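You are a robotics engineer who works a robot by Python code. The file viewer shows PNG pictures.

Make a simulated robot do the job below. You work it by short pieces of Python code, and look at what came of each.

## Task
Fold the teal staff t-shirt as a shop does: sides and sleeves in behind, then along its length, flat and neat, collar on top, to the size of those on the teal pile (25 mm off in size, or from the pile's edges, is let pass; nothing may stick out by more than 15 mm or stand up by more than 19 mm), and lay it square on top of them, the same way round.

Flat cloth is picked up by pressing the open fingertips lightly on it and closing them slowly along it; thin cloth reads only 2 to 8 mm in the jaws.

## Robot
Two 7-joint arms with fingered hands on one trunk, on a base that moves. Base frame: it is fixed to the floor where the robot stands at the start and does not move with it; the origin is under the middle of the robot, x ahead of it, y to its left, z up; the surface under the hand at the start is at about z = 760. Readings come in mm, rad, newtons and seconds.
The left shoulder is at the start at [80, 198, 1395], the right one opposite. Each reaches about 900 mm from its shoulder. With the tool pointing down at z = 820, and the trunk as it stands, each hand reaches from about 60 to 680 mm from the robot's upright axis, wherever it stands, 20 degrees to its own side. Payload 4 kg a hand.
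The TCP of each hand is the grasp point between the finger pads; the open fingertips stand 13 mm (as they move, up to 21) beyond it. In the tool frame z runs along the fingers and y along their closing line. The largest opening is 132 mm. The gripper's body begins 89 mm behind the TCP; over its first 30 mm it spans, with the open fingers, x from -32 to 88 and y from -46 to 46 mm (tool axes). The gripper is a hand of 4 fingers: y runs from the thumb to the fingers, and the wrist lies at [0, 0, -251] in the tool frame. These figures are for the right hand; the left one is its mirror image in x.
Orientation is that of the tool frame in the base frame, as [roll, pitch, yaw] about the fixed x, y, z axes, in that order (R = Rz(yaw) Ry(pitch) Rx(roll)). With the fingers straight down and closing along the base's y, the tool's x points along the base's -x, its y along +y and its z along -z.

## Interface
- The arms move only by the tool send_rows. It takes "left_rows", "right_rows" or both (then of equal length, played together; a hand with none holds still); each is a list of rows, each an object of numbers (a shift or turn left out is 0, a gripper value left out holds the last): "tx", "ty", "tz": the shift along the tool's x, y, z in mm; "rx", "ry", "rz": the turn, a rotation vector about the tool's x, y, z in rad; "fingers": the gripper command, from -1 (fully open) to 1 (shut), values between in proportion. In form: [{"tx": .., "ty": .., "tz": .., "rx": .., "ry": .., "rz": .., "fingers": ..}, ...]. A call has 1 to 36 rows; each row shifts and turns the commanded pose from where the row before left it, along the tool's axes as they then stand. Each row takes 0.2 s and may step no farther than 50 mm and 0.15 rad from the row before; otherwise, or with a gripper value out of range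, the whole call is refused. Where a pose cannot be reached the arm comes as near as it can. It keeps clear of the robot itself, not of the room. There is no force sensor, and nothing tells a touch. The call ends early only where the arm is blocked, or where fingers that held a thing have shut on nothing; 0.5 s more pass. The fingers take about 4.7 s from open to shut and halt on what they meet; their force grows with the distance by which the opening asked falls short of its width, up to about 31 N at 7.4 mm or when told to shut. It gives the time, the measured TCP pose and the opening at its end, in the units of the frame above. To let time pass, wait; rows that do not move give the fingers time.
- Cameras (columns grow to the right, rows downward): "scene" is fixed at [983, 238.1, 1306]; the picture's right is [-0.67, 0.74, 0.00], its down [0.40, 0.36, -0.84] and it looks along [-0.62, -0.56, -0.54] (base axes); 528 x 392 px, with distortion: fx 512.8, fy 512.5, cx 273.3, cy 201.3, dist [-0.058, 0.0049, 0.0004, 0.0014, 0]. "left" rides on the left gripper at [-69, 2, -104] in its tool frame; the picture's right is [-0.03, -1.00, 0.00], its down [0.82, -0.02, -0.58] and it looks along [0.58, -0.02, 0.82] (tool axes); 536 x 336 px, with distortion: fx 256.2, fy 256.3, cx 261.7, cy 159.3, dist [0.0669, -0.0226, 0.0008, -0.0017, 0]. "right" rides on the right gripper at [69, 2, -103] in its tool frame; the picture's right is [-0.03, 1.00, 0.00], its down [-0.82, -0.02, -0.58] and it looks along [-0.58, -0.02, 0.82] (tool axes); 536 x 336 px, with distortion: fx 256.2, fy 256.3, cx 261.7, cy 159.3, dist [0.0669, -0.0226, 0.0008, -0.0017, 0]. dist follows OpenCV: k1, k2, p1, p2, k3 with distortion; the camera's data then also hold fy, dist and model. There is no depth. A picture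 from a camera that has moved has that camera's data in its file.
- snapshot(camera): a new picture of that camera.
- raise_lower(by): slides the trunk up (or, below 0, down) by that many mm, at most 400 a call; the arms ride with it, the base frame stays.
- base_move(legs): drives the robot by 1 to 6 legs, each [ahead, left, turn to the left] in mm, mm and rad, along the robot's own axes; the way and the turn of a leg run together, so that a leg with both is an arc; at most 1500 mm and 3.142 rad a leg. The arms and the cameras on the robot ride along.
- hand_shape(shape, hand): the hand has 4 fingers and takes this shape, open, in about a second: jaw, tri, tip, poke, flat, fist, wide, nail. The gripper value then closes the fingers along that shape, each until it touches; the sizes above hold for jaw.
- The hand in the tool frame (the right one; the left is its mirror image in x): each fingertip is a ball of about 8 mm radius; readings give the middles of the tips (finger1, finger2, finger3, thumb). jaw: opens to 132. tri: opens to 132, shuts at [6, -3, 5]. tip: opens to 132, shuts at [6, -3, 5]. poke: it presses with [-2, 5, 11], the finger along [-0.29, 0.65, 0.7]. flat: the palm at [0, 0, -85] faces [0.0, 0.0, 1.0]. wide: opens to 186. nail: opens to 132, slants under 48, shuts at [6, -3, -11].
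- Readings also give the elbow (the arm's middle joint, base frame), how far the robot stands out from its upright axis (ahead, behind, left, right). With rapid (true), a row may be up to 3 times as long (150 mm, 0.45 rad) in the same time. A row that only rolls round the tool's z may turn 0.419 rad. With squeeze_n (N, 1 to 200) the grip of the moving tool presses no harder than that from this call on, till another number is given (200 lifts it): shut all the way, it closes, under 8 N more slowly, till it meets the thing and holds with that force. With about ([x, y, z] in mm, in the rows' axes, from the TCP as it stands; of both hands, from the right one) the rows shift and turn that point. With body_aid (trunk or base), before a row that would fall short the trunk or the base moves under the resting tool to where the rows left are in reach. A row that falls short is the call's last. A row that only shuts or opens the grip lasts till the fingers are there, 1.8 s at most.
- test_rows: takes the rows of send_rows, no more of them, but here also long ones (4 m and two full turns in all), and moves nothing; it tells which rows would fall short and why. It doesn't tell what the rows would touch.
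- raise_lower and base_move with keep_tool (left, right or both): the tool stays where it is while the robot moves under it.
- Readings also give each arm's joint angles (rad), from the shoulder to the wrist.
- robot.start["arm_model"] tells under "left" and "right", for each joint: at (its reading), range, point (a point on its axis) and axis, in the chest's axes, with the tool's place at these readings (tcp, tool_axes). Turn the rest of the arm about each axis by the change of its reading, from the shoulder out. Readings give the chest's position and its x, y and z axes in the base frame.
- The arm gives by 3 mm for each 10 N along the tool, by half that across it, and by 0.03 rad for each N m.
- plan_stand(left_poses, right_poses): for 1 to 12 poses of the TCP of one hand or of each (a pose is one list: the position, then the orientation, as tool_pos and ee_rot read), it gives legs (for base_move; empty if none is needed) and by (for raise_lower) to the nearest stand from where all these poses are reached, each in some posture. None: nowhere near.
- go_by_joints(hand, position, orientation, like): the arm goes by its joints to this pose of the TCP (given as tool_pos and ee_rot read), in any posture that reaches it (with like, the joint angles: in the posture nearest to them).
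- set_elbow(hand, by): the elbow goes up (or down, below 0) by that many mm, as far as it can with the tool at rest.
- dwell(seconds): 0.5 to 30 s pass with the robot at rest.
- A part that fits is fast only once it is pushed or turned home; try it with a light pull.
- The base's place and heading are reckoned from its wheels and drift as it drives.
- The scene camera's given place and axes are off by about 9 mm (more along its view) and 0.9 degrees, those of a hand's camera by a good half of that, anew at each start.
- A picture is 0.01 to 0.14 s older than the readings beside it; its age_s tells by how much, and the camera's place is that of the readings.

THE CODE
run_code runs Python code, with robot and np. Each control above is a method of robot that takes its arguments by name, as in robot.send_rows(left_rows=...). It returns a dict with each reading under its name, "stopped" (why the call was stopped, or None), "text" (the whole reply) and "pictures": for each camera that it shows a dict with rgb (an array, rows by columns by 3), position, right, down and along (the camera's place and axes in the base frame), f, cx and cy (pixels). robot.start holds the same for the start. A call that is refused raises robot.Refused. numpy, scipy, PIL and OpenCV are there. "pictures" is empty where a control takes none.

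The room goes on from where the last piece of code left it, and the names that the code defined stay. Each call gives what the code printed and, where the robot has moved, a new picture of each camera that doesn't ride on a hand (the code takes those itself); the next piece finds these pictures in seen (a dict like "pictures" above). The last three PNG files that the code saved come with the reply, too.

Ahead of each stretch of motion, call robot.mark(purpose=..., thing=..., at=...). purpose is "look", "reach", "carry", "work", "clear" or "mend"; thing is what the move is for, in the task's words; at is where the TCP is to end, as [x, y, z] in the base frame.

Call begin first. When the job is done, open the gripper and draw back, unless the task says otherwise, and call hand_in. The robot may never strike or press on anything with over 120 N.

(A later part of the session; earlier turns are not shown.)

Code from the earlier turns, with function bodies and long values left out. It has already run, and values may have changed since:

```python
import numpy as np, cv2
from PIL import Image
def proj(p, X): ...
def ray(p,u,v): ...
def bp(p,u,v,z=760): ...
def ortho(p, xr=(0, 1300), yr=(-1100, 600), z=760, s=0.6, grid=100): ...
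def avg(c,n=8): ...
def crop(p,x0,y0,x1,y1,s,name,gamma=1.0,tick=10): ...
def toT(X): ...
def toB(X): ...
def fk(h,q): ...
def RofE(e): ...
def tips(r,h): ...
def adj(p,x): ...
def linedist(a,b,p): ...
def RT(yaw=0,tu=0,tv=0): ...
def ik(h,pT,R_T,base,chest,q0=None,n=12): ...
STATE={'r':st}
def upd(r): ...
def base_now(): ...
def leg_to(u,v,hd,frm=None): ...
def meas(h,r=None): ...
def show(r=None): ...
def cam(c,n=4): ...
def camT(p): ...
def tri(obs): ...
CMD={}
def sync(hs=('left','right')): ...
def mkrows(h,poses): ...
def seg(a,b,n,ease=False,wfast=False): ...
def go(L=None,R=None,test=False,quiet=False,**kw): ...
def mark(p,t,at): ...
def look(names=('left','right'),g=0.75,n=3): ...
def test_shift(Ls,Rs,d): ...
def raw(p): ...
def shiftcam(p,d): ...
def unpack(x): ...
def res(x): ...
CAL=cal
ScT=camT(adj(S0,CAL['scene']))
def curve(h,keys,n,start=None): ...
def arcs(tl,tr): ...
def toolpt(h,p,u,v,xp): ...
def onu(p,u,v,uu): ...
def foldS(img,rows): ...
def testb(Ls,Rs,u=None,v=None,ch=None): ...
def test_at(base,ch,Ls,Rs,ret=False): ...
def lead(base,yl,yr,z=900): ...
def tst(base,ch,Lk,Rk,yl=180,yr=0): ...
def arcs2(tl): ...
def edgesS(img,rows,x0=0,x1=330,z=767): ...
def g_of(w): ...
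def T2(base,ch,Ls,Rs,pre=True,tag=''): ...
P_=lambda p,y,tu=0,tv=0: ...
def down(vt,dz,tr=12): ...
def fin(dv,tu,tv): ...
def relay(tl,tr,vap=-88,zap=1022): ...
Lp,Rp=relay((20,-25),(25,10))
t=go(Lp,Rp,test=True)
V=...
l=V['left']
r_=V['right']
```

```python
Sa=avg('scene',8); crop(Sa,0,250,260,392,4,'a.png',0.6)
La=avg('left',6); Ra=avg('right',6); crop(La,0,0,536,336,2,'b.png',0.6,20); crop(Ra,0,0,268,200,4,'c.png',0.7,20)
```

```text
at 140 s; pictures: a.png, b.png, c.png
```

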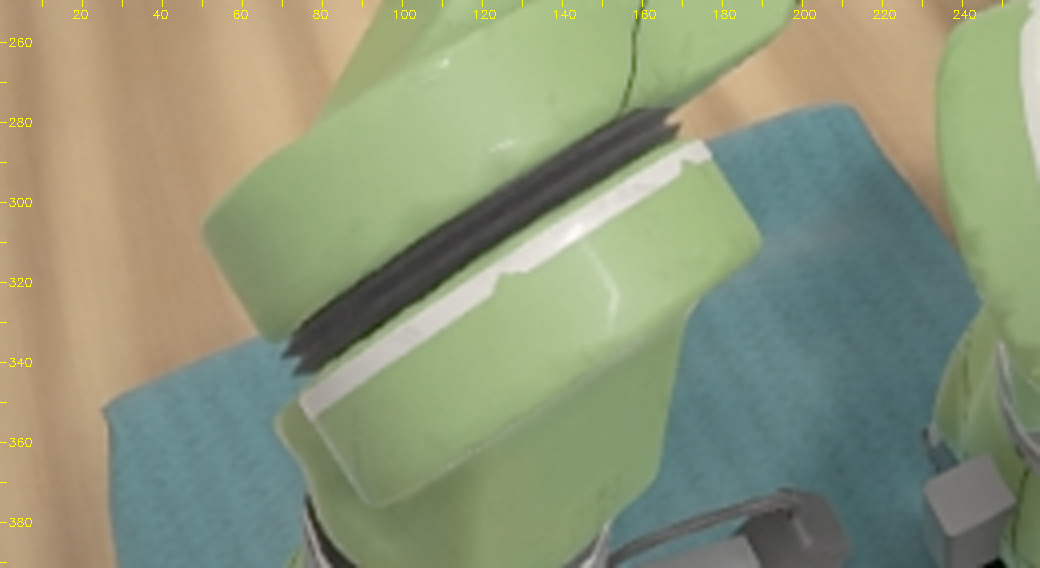

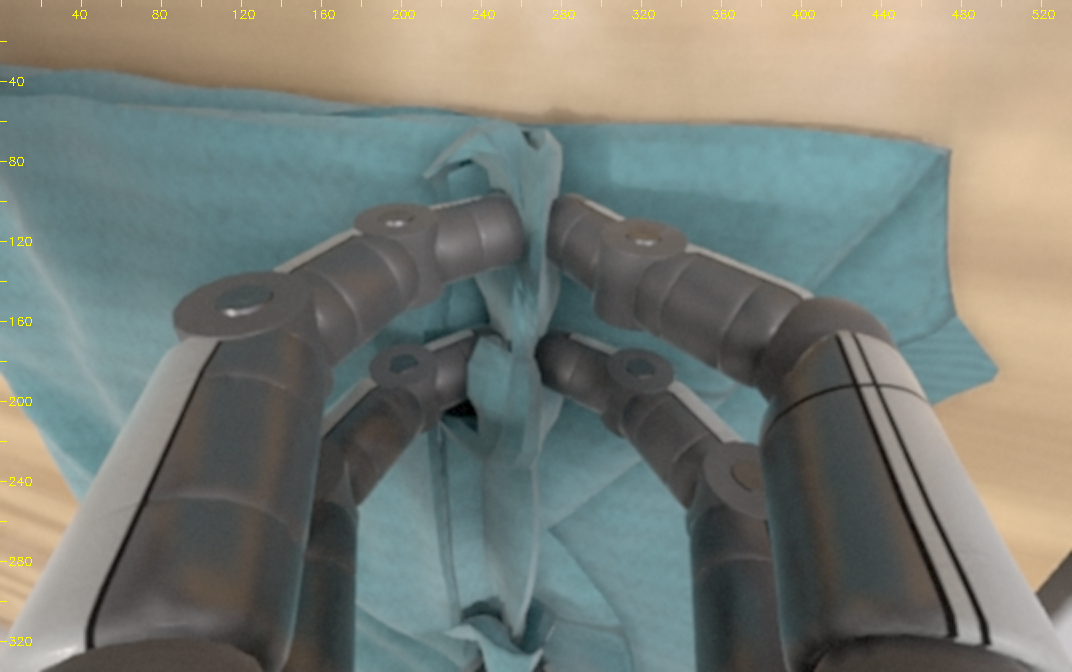

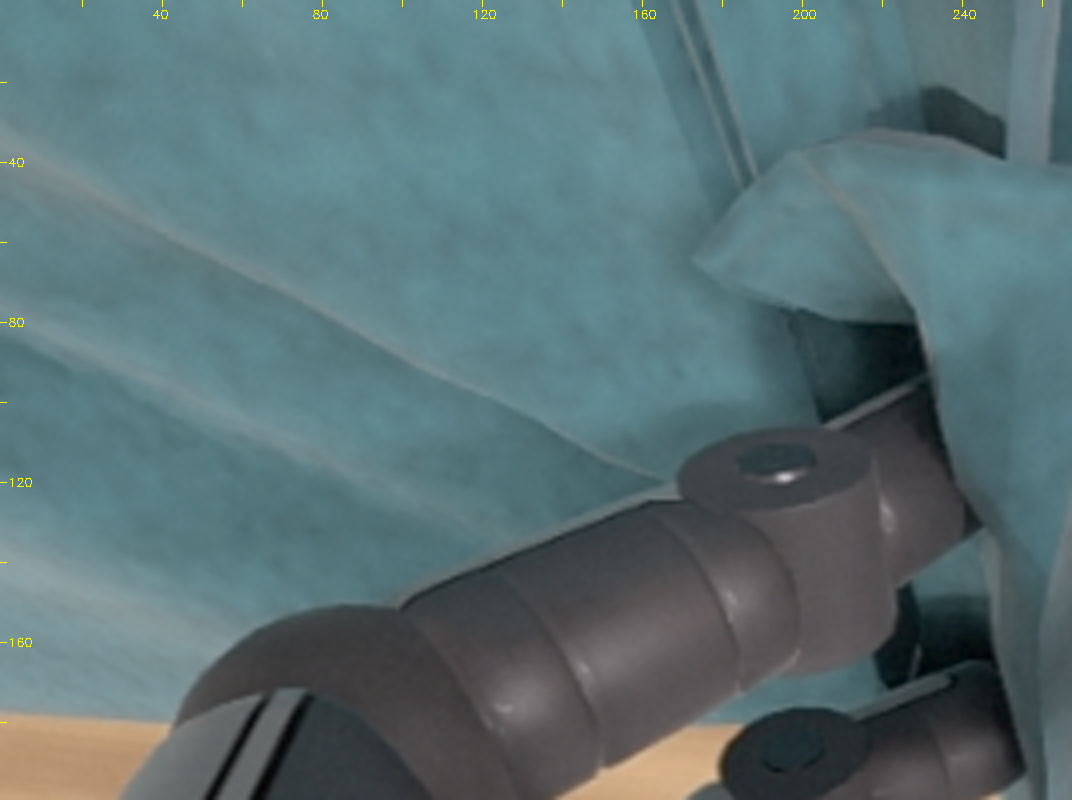

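```python
l=camT(adj(La,CAL['left'])); r_=camT(adj(Ra,CAL['right']))
for z in (770,778,786): print(z,bp(l,1,188,z),bp(l,39,248,z))
print('table end now',bp(r_,495,211,761),bp(r_,535,175,761))
print('hem edge',tri([(r_,(170,1)),(l,(224,290))]), bp(r_,170,1,785),bp(r_,187,40,785),bp(l,218,215,785),bp(l,226,295,785))
for h in ('left','right'):
    T=toT(tips(STATE['r'],h)); print(h,T.round())
```

```text
770 [811.3 -99.7 770. ] [897.3 -94.2 770. ]
778 [800.8 -80.5 778. ] [881.5 -75.3 778. ]
786 [790.3 -61.3 786. ] [865.8 -56.5 786. ]
table end now [971.1 340.1 761. ] [931.9 338.7 761. ]
hem edge (array([833.8, 154.3, 788. ]), [1.3, 1.3]) [834.6 154.3 785. ] [847.1 156.8 785. ] [760.1 150.  785. ] [845.6 152.8 785. ]
left [[681. 176. 798.]
 [718. 173. 795.]
 [717. 192. 790.]
 [681. 192. 793.]]
right [[872. 191. 791.]
 [907. 194. 798.]
 [907. 175. 800.]
 [872. 176. 793.]]
at 140 s; pictures: none, as the robot has not moved
```

```python
crop(Sa,335,60,455,150,8,'a.png',0.7)
for uv in [(319,66),(343.5,80.5),(398,106)]:
    print(onu(ScT,*uv,364))
```

```text
[ 364.  -225.9 1004.2]
[ 364.  -153.2 1000.2]
[ 364.   -19.2 1003. ]
at 140 s; pictures: a.png
```

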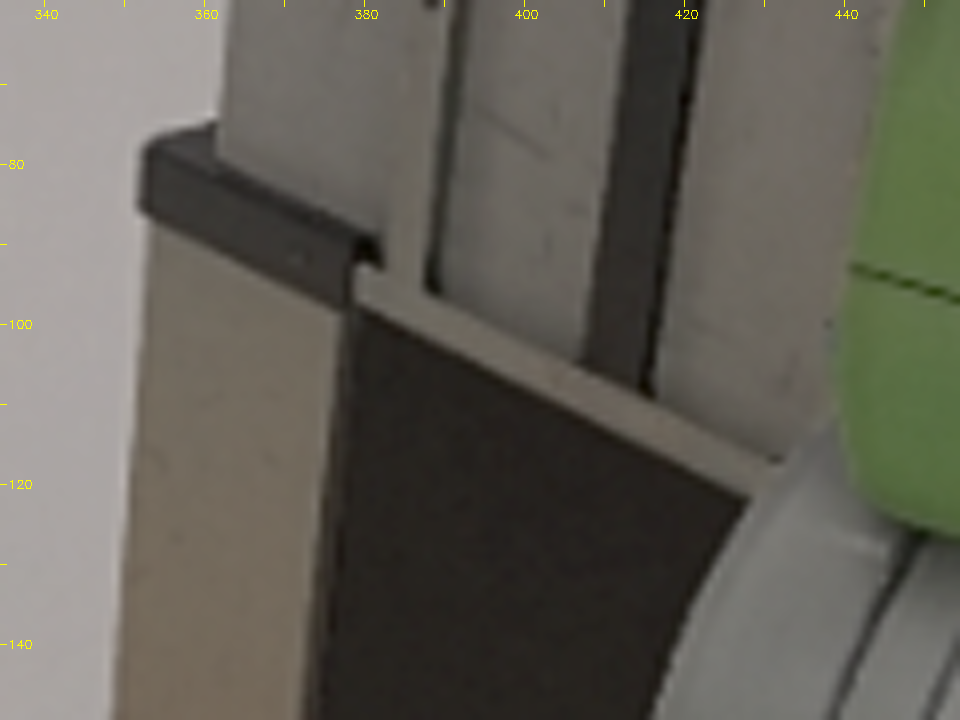

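```python
print('now',bp(ScT,352,78,1004.2),bp(ScT,379,92,1000.2),'expected shift',np.array(base_now()[:2])-[426.8,-81.1])
print('with u fixed',onu(ScT,352,78,350.3),onu(ScT,379,92,350.3))
```

```text
now [ 351.6 -146.8 1004.2] [ 346.9  -82.6 1000.2] expected shift [-13.7  75.2]
with u fixed [ 350.3 -148.4 1003.5] [ 350.3  -78.8 1002.1]
at 140 s; pictures: none, as the robot has not moved
```

```python
sync()
mark('clear','hem of the teal t-shirt',(699,255,830))
Lp=seg(CMD['left'],((699,187,800),RT(180,-4,-18),30),5); Rp=seg(CMD['right'],((889,187,801),RT(0,12,-6),30),5)
Lp+=Lp[-1:]*2; Rp+=Rp[-1:]*2
Lp+=curve('left',[(.5,(699,222,795),RT(180,-2,-5),32),(1,(699,258,793),RT(180,0,4),34)],8,Lp[-1])
Rp+=curve('right',[(.5,(887,222,798),RT(0,12,4),32),(1,(885,258,796),RT(0,12,12),34)],8,Rp[-1])
Lp+=seg(Lp[-1],((705,245,870),RT(180,0,0),60),4); Rp+=seg(Rp[-1],((875,240,870),RT(0,12,12),60),4)
t=go(Lp,Rp,test=True)
if 'every row' in t['text']:
    go(Lp,Rp); V=look(('left','right','scene'))
```

```text
every row is in reach
left fingertips at the last pose, as now bent (base frame): [[726.0, 22.0, 868.0], [760.0, 9.0, 867.0], [765.0, 28.0, 868.0], [731.0, 39.0, 867.0]]
right fingertips at the last pose, as now bent (base frame): [[892.0, -18.0, 866.0], [926.0, -28.0, 873.0], [921.0, -45.0, 870.0], [888.0, -33.0, 862.0]]
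t 144.6 stopped None base [413.1  -5.9  -0. ] chest 1344.8
  left [704.6 245.3 870.1] z [   0.   -0. -100.] y [   0. -100.    0.] w 59.2 tips [[-18.5, 37.1, 5.5], [17.4, 37.4, 4.9], [18.1, -37.9, 4.9], [-18.1, -38.0, 4.4]] q [0.262, -0.618, 0.524, 2.061, 2.094, 2.58, 0.265]
  right [874.9 239.9 870.1] z [ 21.  20. -96.] y [-3. 98. 20.] w 59.2 tips [[18.7, 37.7, 4.8], [-18.1, 37.0, 5.2], [-17.6, -38.0, 5.3], [18.3, -38.1, 5.3]] q [-0.876, 0.471, 0.195, 1.105, 2.559, 1.785, 1.885]
   err left [-0.4  0.3  0.1] [-0.1 -0.1  0.2]
   err right [-0.1 -0.1  0.1] [-0.3 -0.   0.2]
at 145 s; pictures: scene, left.png, right.png, scene.png
```

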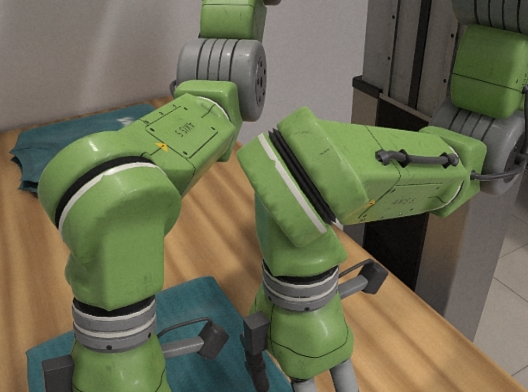

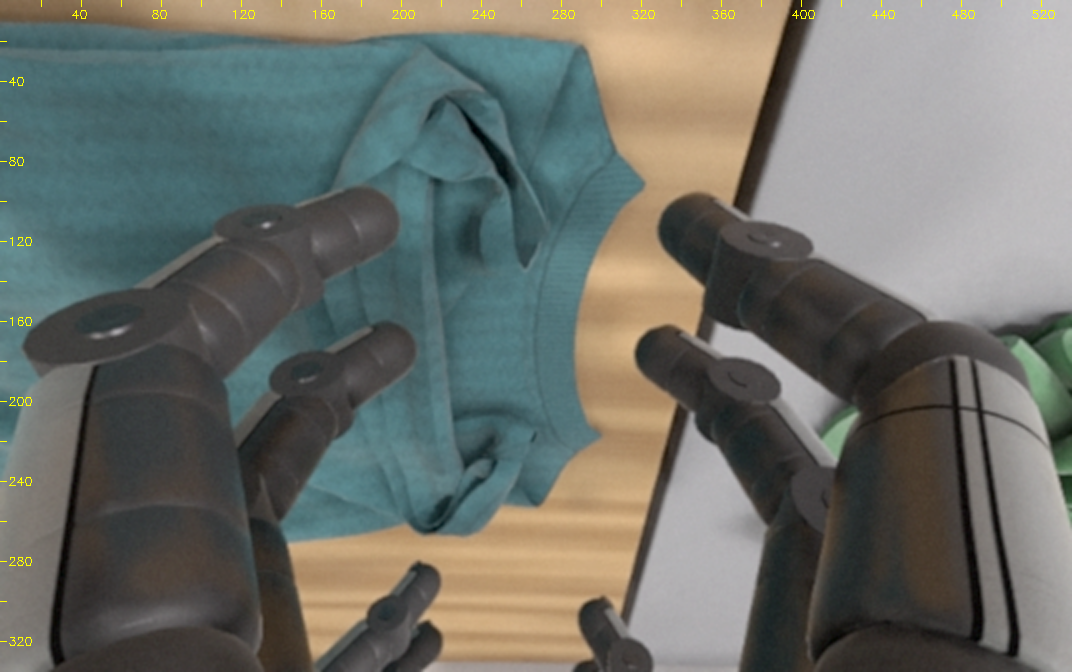

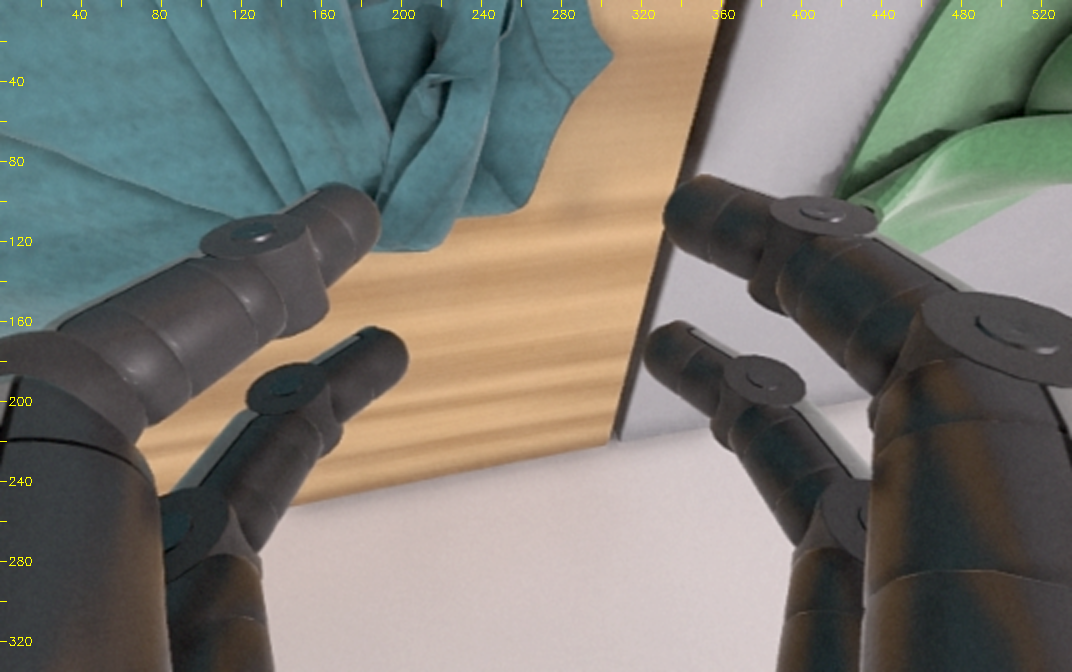

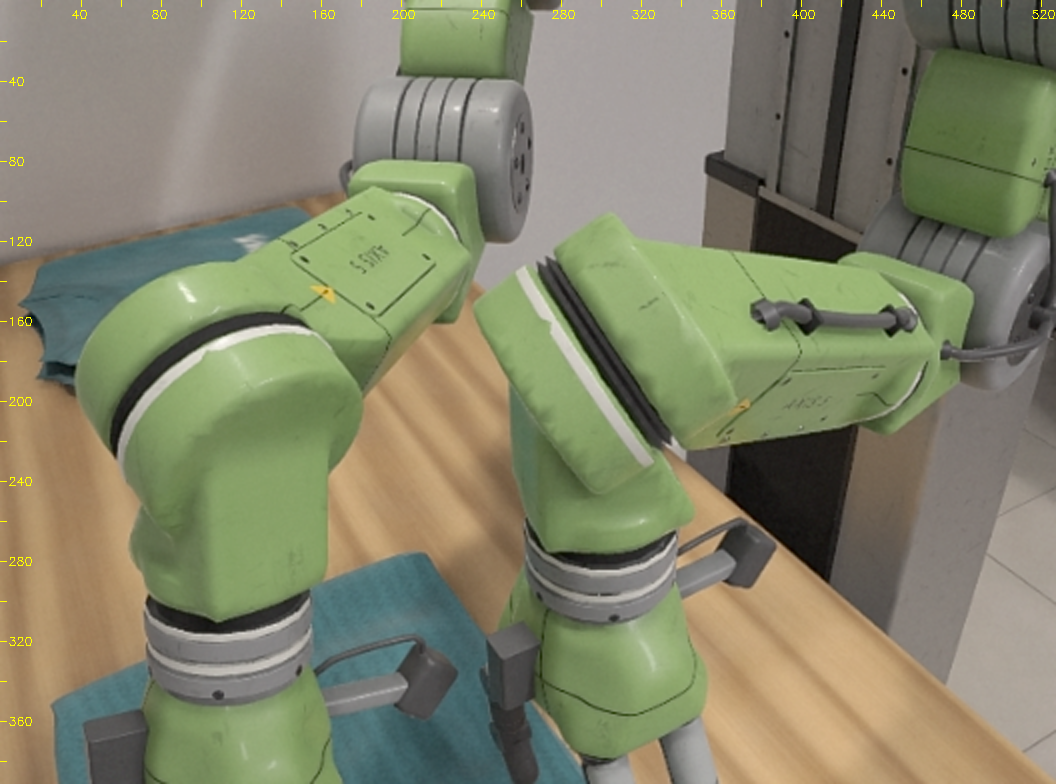

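```python
La=avg('left',8); Ra=avg('right',8); l=camT(adj(La,CAL['left'])); r_=camT(adj(Ra,CAL['right']))
crop(La,130,0,340,150,5,'a.png',0.8); crop(La,130,150,340,290,5,'b.png',0.8); crop(Ra,60,0,320,140,4,'c.png',0.8)
print('far flap tip',tri([(l,(265,217)),(r_,(248,15))]),'far corner',tri([(l,(232,266)),(r_,(218,123))]))
for uv in [(213,26),(170,80),(215,90),(220,190),(228,238),(180,150),(262,134),(290,22),(321,92),(299,216),(270,251)]: print(uv,bp(l,*uv,780),bp(l,*uv,765))
```

```text
far flap tip (array([849.9, 250. , 780.3]), [0.4, 0.4]) far corner (array([912.6, 217.6, 799.7]), [4.4, 4.4])
(213, 26) [665.3 209.2 780. ] [667.6 206.7 765. ]
(170, 80) [702.2 173.9 780. ] [707.3 168.7 765. ]
(215, 90) [708.7 206.7 780. ] [714.3 204.  765. ]
(220, 190) [811.9 203.3 780. ] [825.6 200.3 765. ]
(228, 238) [886.6 207.7 780. ] [906.1 205.  765. ]
(180, 150) [764.8 171.1 780. ] [774.8 165.6 765. ]
(262, 134) [746.3 243.7 780. ] [754.9 243.9 765. ]
(290, 22) [661.6 260.1 780. ] [663.5 261.6 765. ]
(321, 92) [708.1 288.3 780. ] [713.7 292.  765. ]
(299, 216) [847.4 286.5 780. ] [863.8 290.1 765. ]
(270, 251) [909.9 257.7 780. ] [931.2 259.  765. ]
at 145 s; pictures: a.png, b.png, c.png
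```

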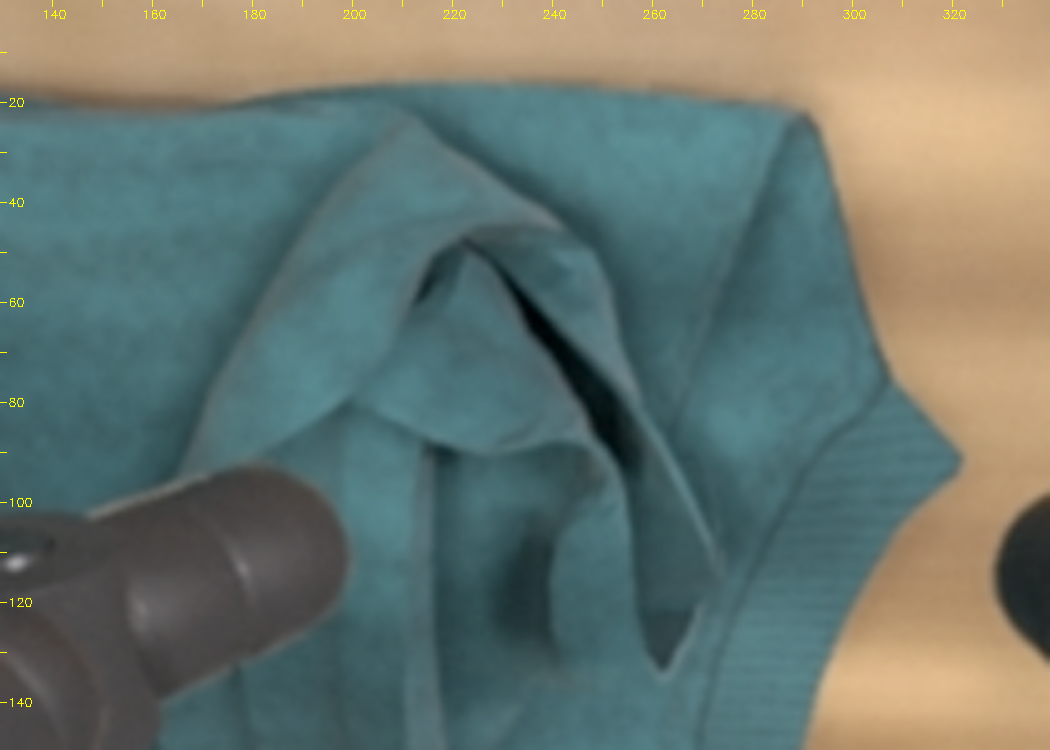

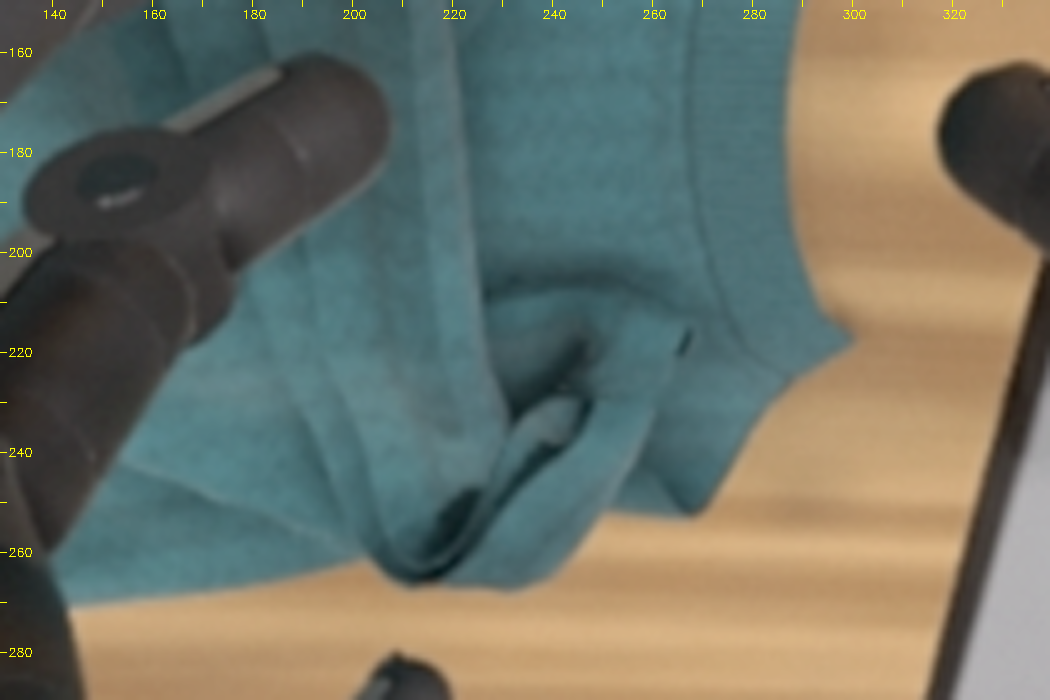

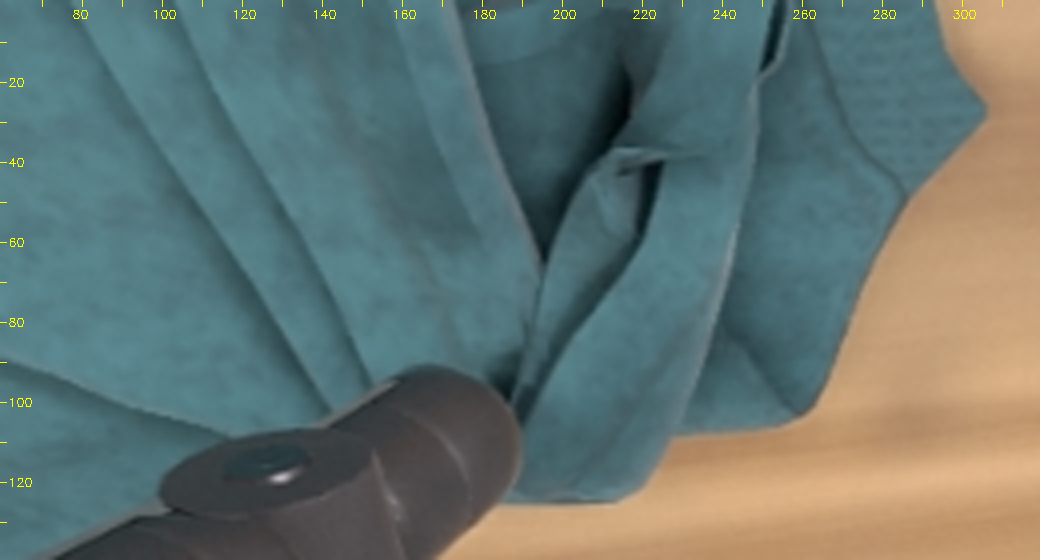

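```python
mark('reach','hem of the teal t-shirt, to brush it flat',(790,122,830))
Rp=curve('right',[(.5,(820,20,890),RT(0,8,5),60),(1,(690,-130,880),RT(0,0,0),60)],14)
Lp=curve('left',[(.35,(712,225,875),RT(205),132),(1,(790,120,850),RT(270),132)],14); Lp=[(p,Rm,132) for p,Rm,w in Lp]
t=go(Lp,Rp,test=True)
if 'every row' in t['text']:
    go(Lp,Rp,quiet=True); upd(robot.hand_shape(shape='wide',hand='left')); show(); V=look(('left','right','scene'))
```

```text
every row is in reach
left fingertips at the last pose, as now bent (base frame): [[821.0, -148.0, 845.0], [831.0, -113.0, 845.0], [759.0, -91.0, 845.0], [748.0, -126.0, 846.0]]
right fingertips at the last pose, as now bent (base frame): [[614.0, -288.0, 875.0], [648.0, -299.0, 875.0], [626.0, -370.0, 875.0], [591.0, -360.0, 875.0]]
t 149.7 stopped None base [413.1  -5.9  -0. ] chest 1344.4
  left [789.9 120.3 850.6] z [   0.   -0. -100.] y [100.   0.   0.] w 185.6 tips [[-18.1, 100.7, -11.9], [17.9, 101.5, -12.1], [18.0, -102.0, -11.9], [-18.1, -101.1, -13.7]] q [-0.22, -0.101, 0.059, 2.044, 2.028, 2.662, 2.251]
  right [ 689.6 -130.2  880. ] z [   0.   -0. -100.] y [ -0. 100.  -0.] w 59.5 tips [[18.7, 37.7, 4.8], [-18.3, 37.5, 5.1], [-17.6, -38.0, 5.3], [18.3, -38.1, 5.3]] q [-0.379, -0.794, 0.773, 1.951, 2.154, 2.498, 0.962]
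at 150 s; pictures: scene, left.png, right.png, scene.png
```

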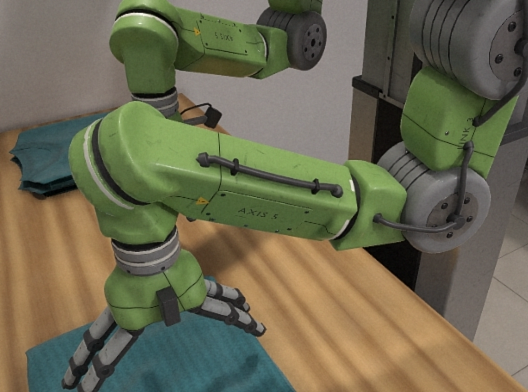

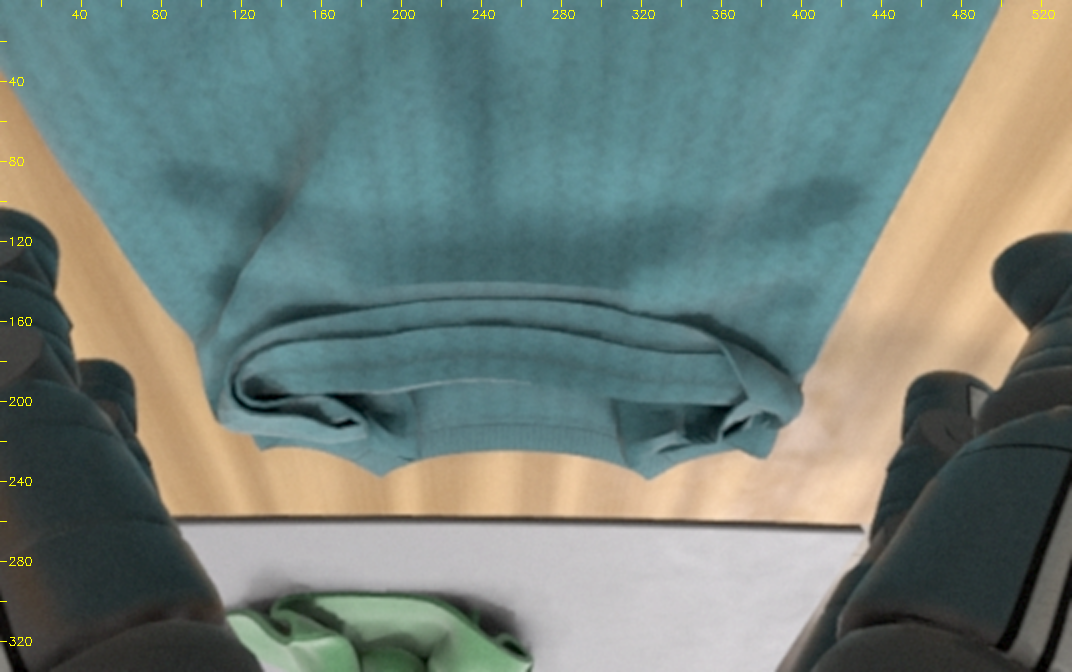

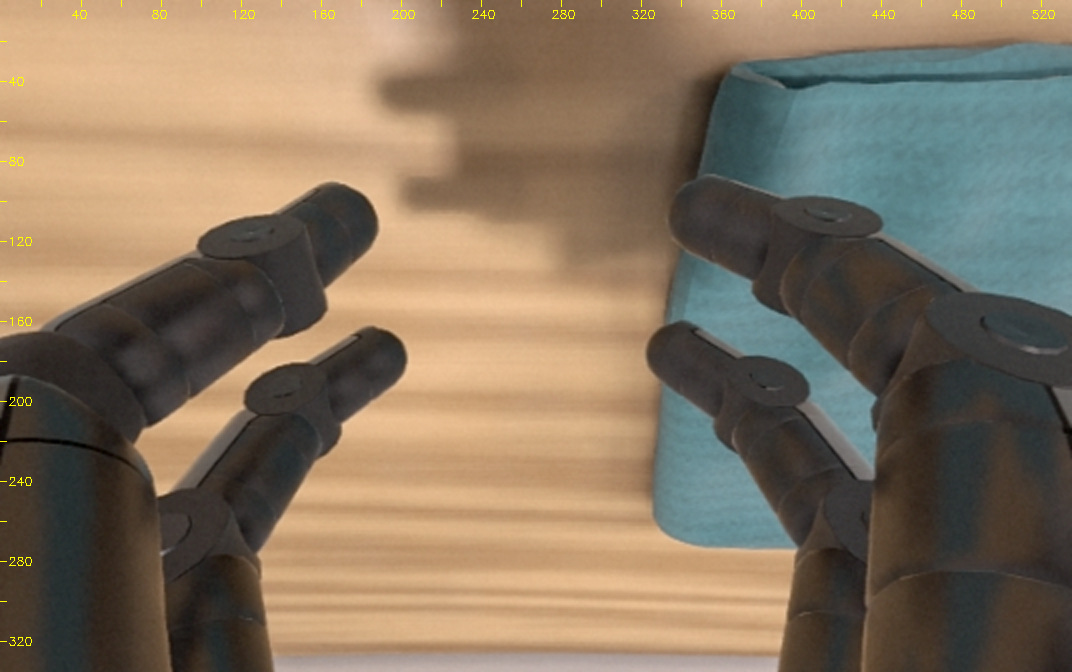

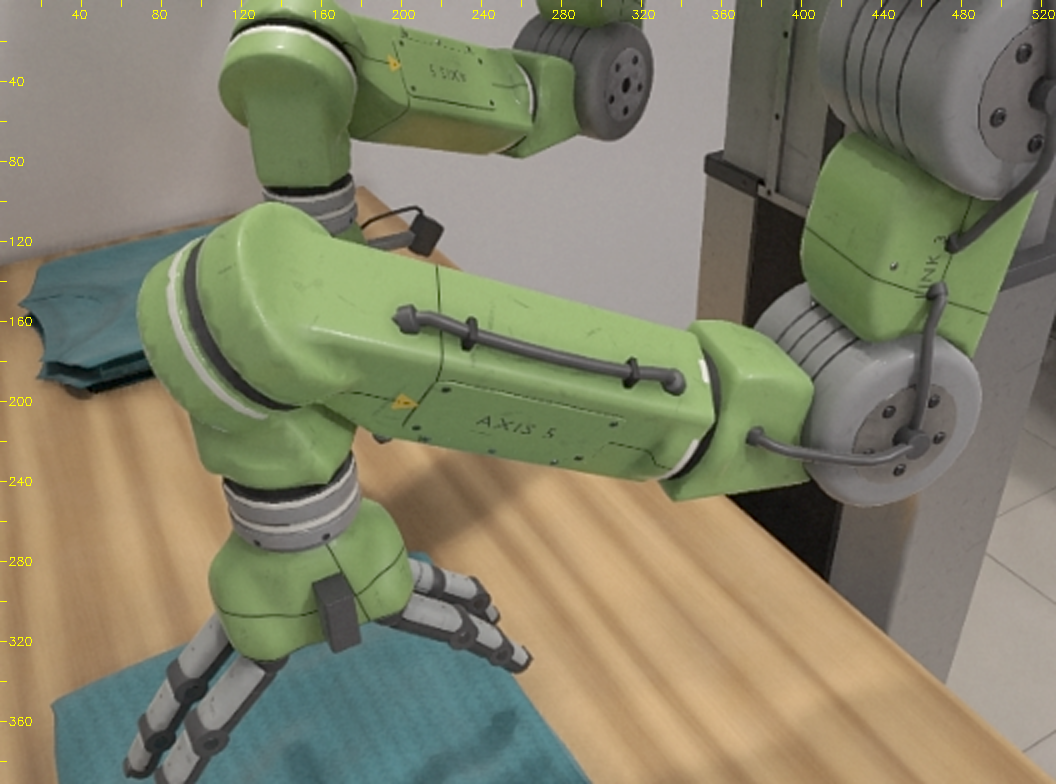

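```python
La=avg('left',8); Ra=avg('right',8); l=camT(adj(La,CAL['left'])); r_=camT(adj(Ra,CAL['right']))
crop(La,90,120,420,250,3,'a.png',0.8); crop(Ra,310,0,536,290,3,'b.png',0.8)
for z in (765,772,780): print(z,[bp(r_,*uv,z)[:2] for uv in [(362,35),(350,85),(336,150),(326,240)]])
print('far top corner',tri([(r_,(350,272)),(ScT,(26,352))]),'near top',tri([(r_,(392,45)),(ScT,(213,277))]))
print('C near edge',bp(r_,368,31,768),bp(r_,520,22,768),'H near edge',bp(r_,400,45,780),bp(r_,530,38,778))
for uv in [(250,142),(250,149),(250,162),(250,190),(110,208),(401,200),(1,38),(95,168),(498,1),(420,160)]: print(uv,bp(l,*uv,780))
```

```text
765 [array([665.9, -54.7]), array([703.5, -56.4]), array([769. , -58.1]), array([910.2, -50.8])]
772 [array([664.5, -57.1]), array([701. , -58.8]), array([764.3, -60.4]), array([900.9, -53.4])]
780 [array([663. , -59.8]), array([698.1, -61.4]), array([758.9, -63. ]), array([890.2, -56.2])]
far top corner (array([933. , -24.3, 794.7]), [0.3, 0.3]) near top (array([667.5, -41.6, 789.5]), [0.6, 0.6])
C near edge [662.8 -52.  768. ] [660.8  52.6 768. ] H near edge [670.4 -31.9 780. ] [669.4  56.3 778. ]
(250, 142) [800.5 157.  780. ]
(250, 149) [800.5 163.5 780. ]
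(250, 162) [800.5 176.4 780. ]
(250, 190) [800.6 207.5 780. ]
(110, 208) [930.6 232.6 780. ]
(401, 200) [662.8 215.2 780. ]
(1, 38) [949.   88.5 780. ]
(95, 168) [928.4 185.8 780. ]
(498, 1) [661.4  61.8 780. ]
(420, 160) [662.5 170.6 780. ]
at 150 s; pictures: a.png, b.png
```

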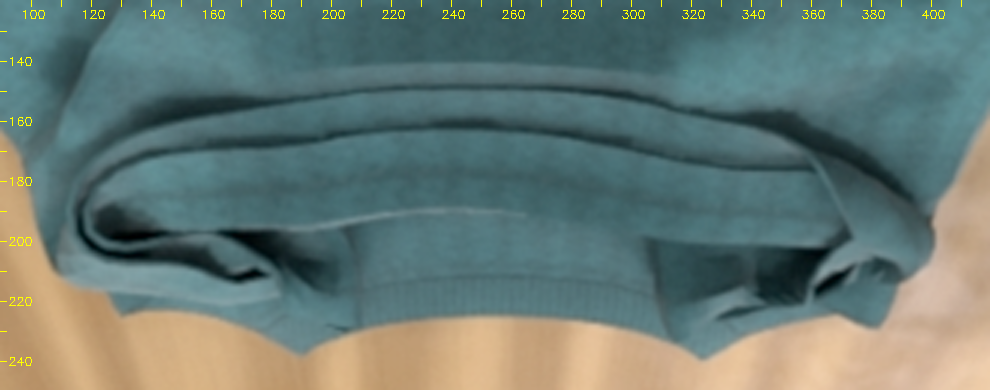

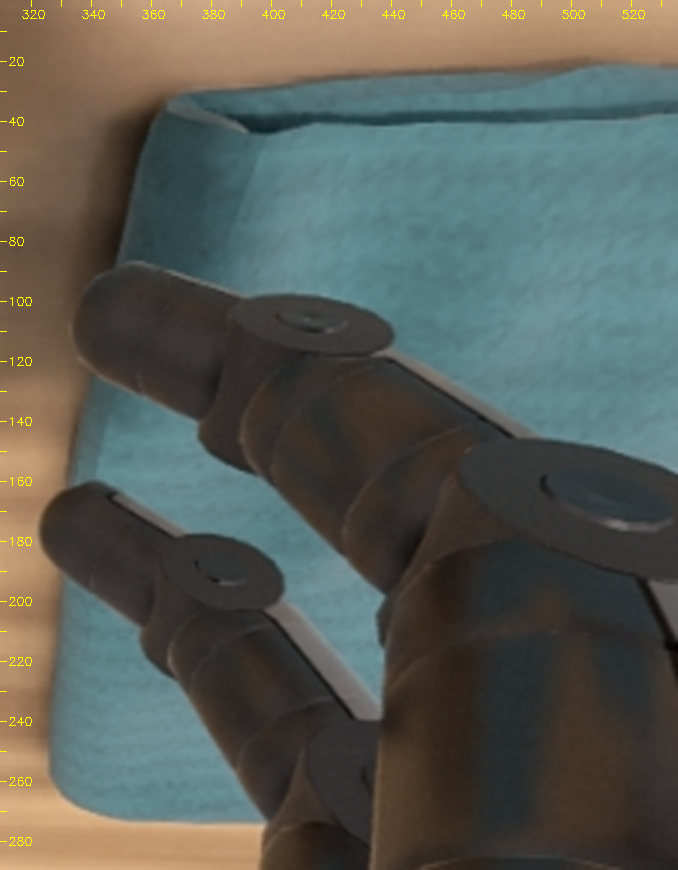

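```python
sync(('left',)); CMD['left']=(CMD['left'][0],CMD['left'][1],132)
mark('work','brush the hem flat',(795,262,774))
Lp=seg(CMD['left'],((795,122,774),RT(270),132),5,True); Lp+=seg(Lp[-1],((795,205,774),RT(270),132),8)
t=go(Lp,test=True)
if 'every row' in t['text']:
    go(Lp); V=look()
```

```text
every row is in reach
left fingertips at the last pose, as now bent (base frame): [[911.0, -87.0, 786.0], [923.0, -53.0, 786.0], [728.0, 7.0, 786.0], [718.0, -27.0, 788.0]]
t 152.8 stopped None base [413.1  -5.9  -0. ] chest 1344.4
  left [794.5 206.3 773.4] z [   0.   -0. -100.] y [100.   0.   0.] w 185.3 tips [[-18.1, 100.7, -11.9], [17.9, 101.5, -12.1], [18.6, -101.9, -13.4], [-18.1, -101.1, -13.7]] q [0.065, -0.082, -0.077, 1.911, 2.381, 2.182, 2.316]
  right [ 689.6 -130.   880. ] z [   0.   -0. -100.] y [ -0. 100.  -0.] w 59.5 tips [[18.7, 37.7, 4.8], [-18.3, 37.5, 5.1], [-17.6, -38.0, 5.3], [18.3, -38.1, 5.3]] q [-0.379, -0.794, 0.773, 1.951, 2.154, 2.498, 0.962]
   err left [-0.5  1.3 -0.6] [-0.3 -0.   0.1]
   err right [-0.4 -0.   0. ] [-0.2 -0.2  0.1]
at 153 s; pictures: scene, left.png, right.png
```

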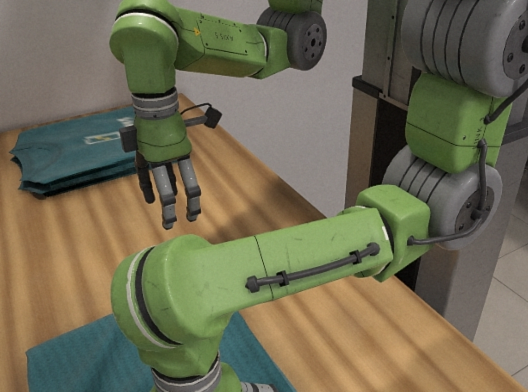

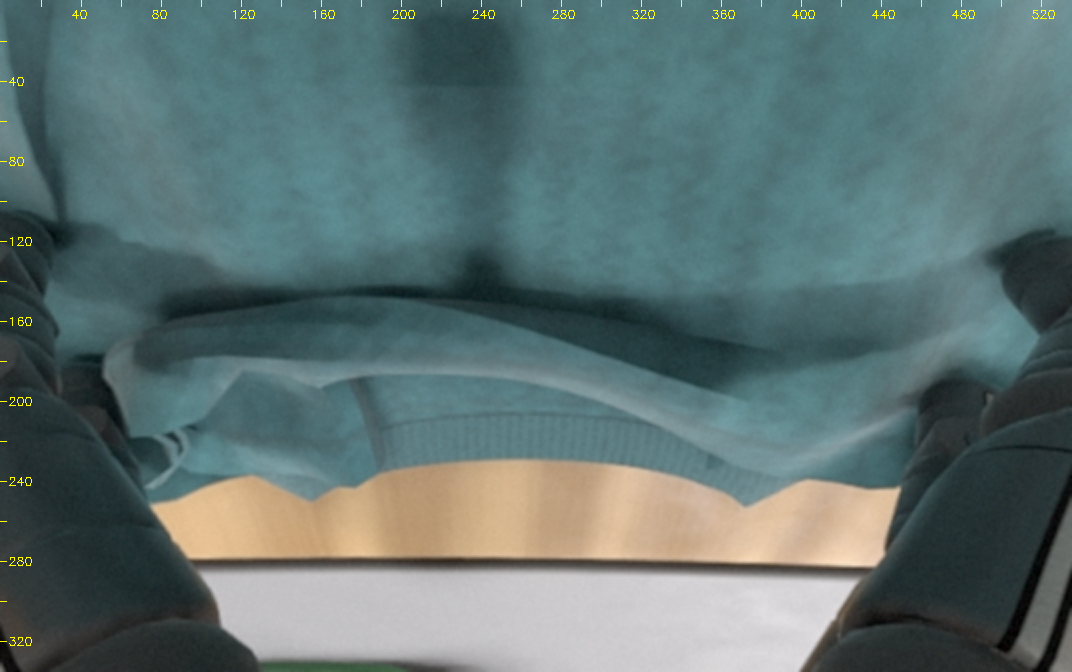

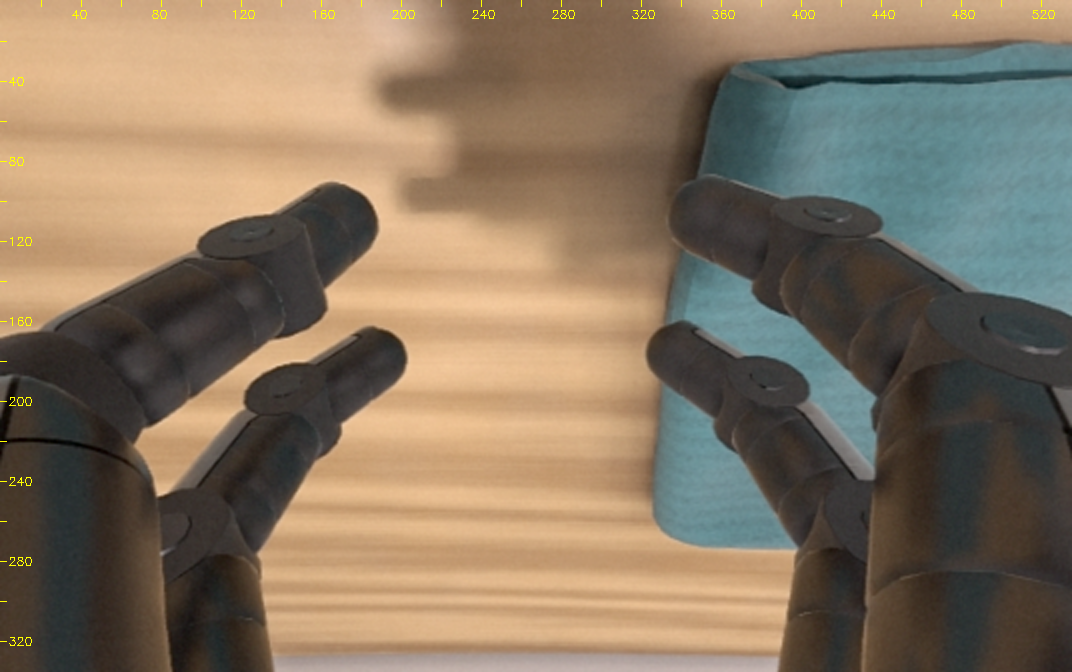

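```python
Lp=seg(CMD['left'],((795,240,774),RT(270),132),4)
go(Lp); V=look()
```

```text
t 154.2 stopped None base [413.1  -5.9  -0. ] chest 1344.4
  left [794.9 241.1 774.1] z [   0.   -0. -100.] y [100.   0.   0.] w 185.3 tips [[-18.1, 100.7, -11.9], [17.9, 101.5, -12.1], [18.6, -101.9, -13.4], [-18.1, -101.1, -13.7]] q [0.178, -0.073, -0.066, 1.895, 2.377, 2.185, 2.201]
  right [ 689.6 -129.9  880. ] z [   0.   -1. -100.] y [ -0. 100.  -1.] w 59.5 tips [[18.7, 37.7, 4.8], [-18.3, 37.5, 5.1], [-17.6, -38.0, 5.3], [18.3, -38.1, 5.3]] q [-0.379, -0.794, 0.773, 1.951, 2.154, 2.498, 0.962]
   err left [-0.1  1.1  0.1] [-0.2 -0.   0.1]
   err right [-0.4  0.1  0. ] [-0.3 -0.2  0.1]
at 155 s; pictures: scene, left.png, right.png
```

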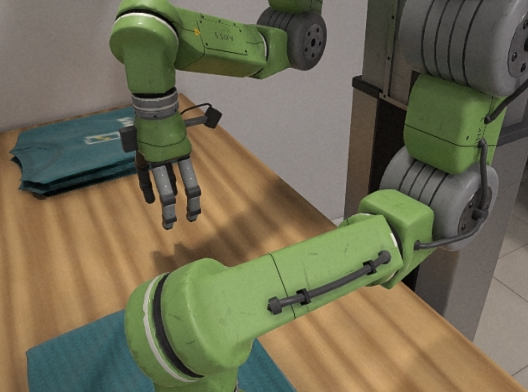

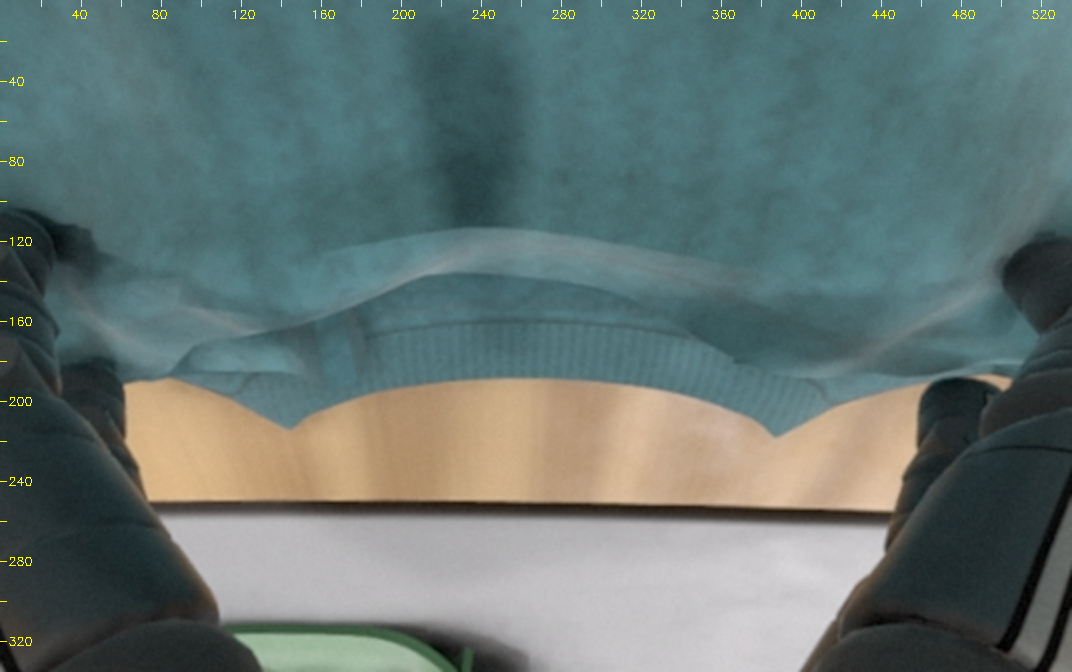

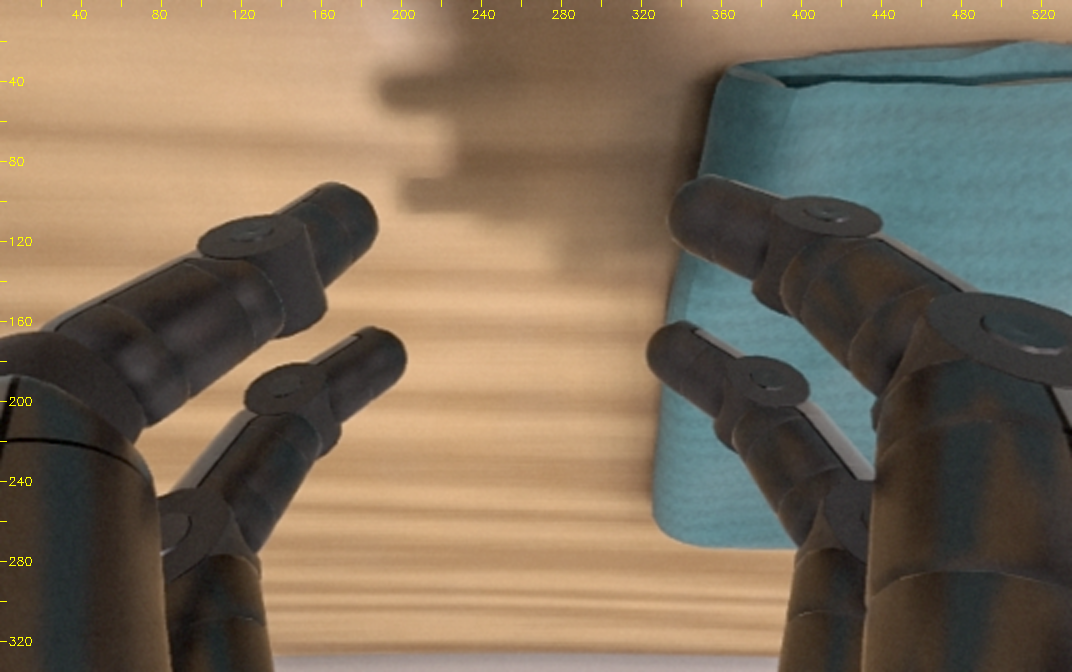

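```python
Lp=seg(CMD['left'],((795,278,774),RT(270),132),4)
mark('clear','hem of the teal t-shirt',(760,215,880))
Lp+=curve('left',[(.3,(793,275,825),RT(265),132),(1,(745,215,880),RT(195),132)],11,Lp[-1])
t=go(Lp,test=True)
if 'every row' in t['text']:
    go(Lp); La=avg('left',8); l=camT(adj(La,CAL['left'])); crop(La,0,0,536,336,2,'a.png',0.8,20)
    Image.fromarray(ortho(l,(620,1000),(-80,360),772,2.2,50)).save('b.png')
```

```text
every row is in reach
left fingertips at the last pose, as now bent (base frame): [[754.0, -116.0, 892.0], [789.0, -118.0, 892.0], [798.0, 86.0, 893.0], [762.0, 86.0, 894.0]]
Traceback (most recent call last):
  File "code91", line 7, in <module>
    go(Lp); La=avg('left',8); l=camT(adj(La,CAL['left'])); crop(La,0,0,536,336,2,'a.png',0.8,20)
    ~~^^^^
  File "code10", line 28, in go
    r=upd(robot.send_rows(**a,**kw))
          ~~~~~~~~~~~~~~~^^^^^^^^^^
Refused: row 9 steps farther than a row can; nothing moved
at 156 s; pictures: scene
```

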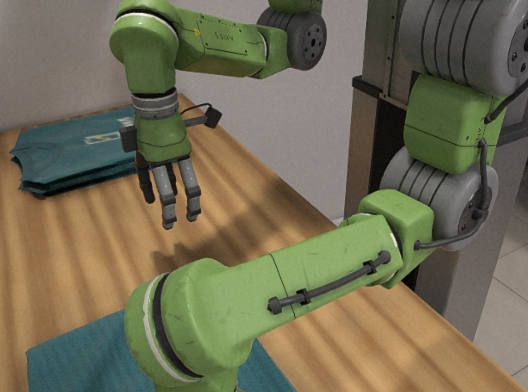

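```python
Lp=seg(CMD['left'],((795,278,774),RT(270),132),4)
Lp+=curve('left',[(.25,(793,275,825),RT(265),132),(1,(745,215,880),RT(195),132)],13,Lp[-1])
go(Lp); La=avg('left',8); l=camT(adj(La,CAL['left'])); crop(La,0,0,536,336,2,'a.png',0.8,20)
Image.fromarray(ortho(l,(620,1000),(-80,360),772,2.2,50)).save('b.png')
```

```text
t 163.3 stopped None base [413.1  -5.9  -0. ] chest 1344.3
  left [744.4 216.4 880. ] z [  -0.    0. -100.] y [ 26. -97.  -0.] w 185.3 tips [[-18.1, 100.7, -11.9], [17.9, 101.5, -12.1], [18.6, -101.9, -13.4], [-18.1, -101.1, -13.7]] q [0.108, -0.452, 0.466, 2.025, 1.906, 2.791, 0.49]
  right [ 689.4 -130.1  880.1] z [   0.   -0. -100.] y [ -0. 100.  -0.] w 59.5 tips [[18.7, 37.7, 4.8], [-18.3, 37.5, 5.1], [-17.6, -38.0, 5.3], [18.3, -38.1, 5.3]] q [-0.379, -0.794, 0.773, 1.951, 2.154, 2.498, 0.962]
   err left [-0.6  1.4  0. ] [ 0.2  0.2 -0.1]
   err right [-0.6 -0.1  0.1] [-0.2 -0.2  0.1]
at 163 s; pictures: scene, a.png, b.png
```

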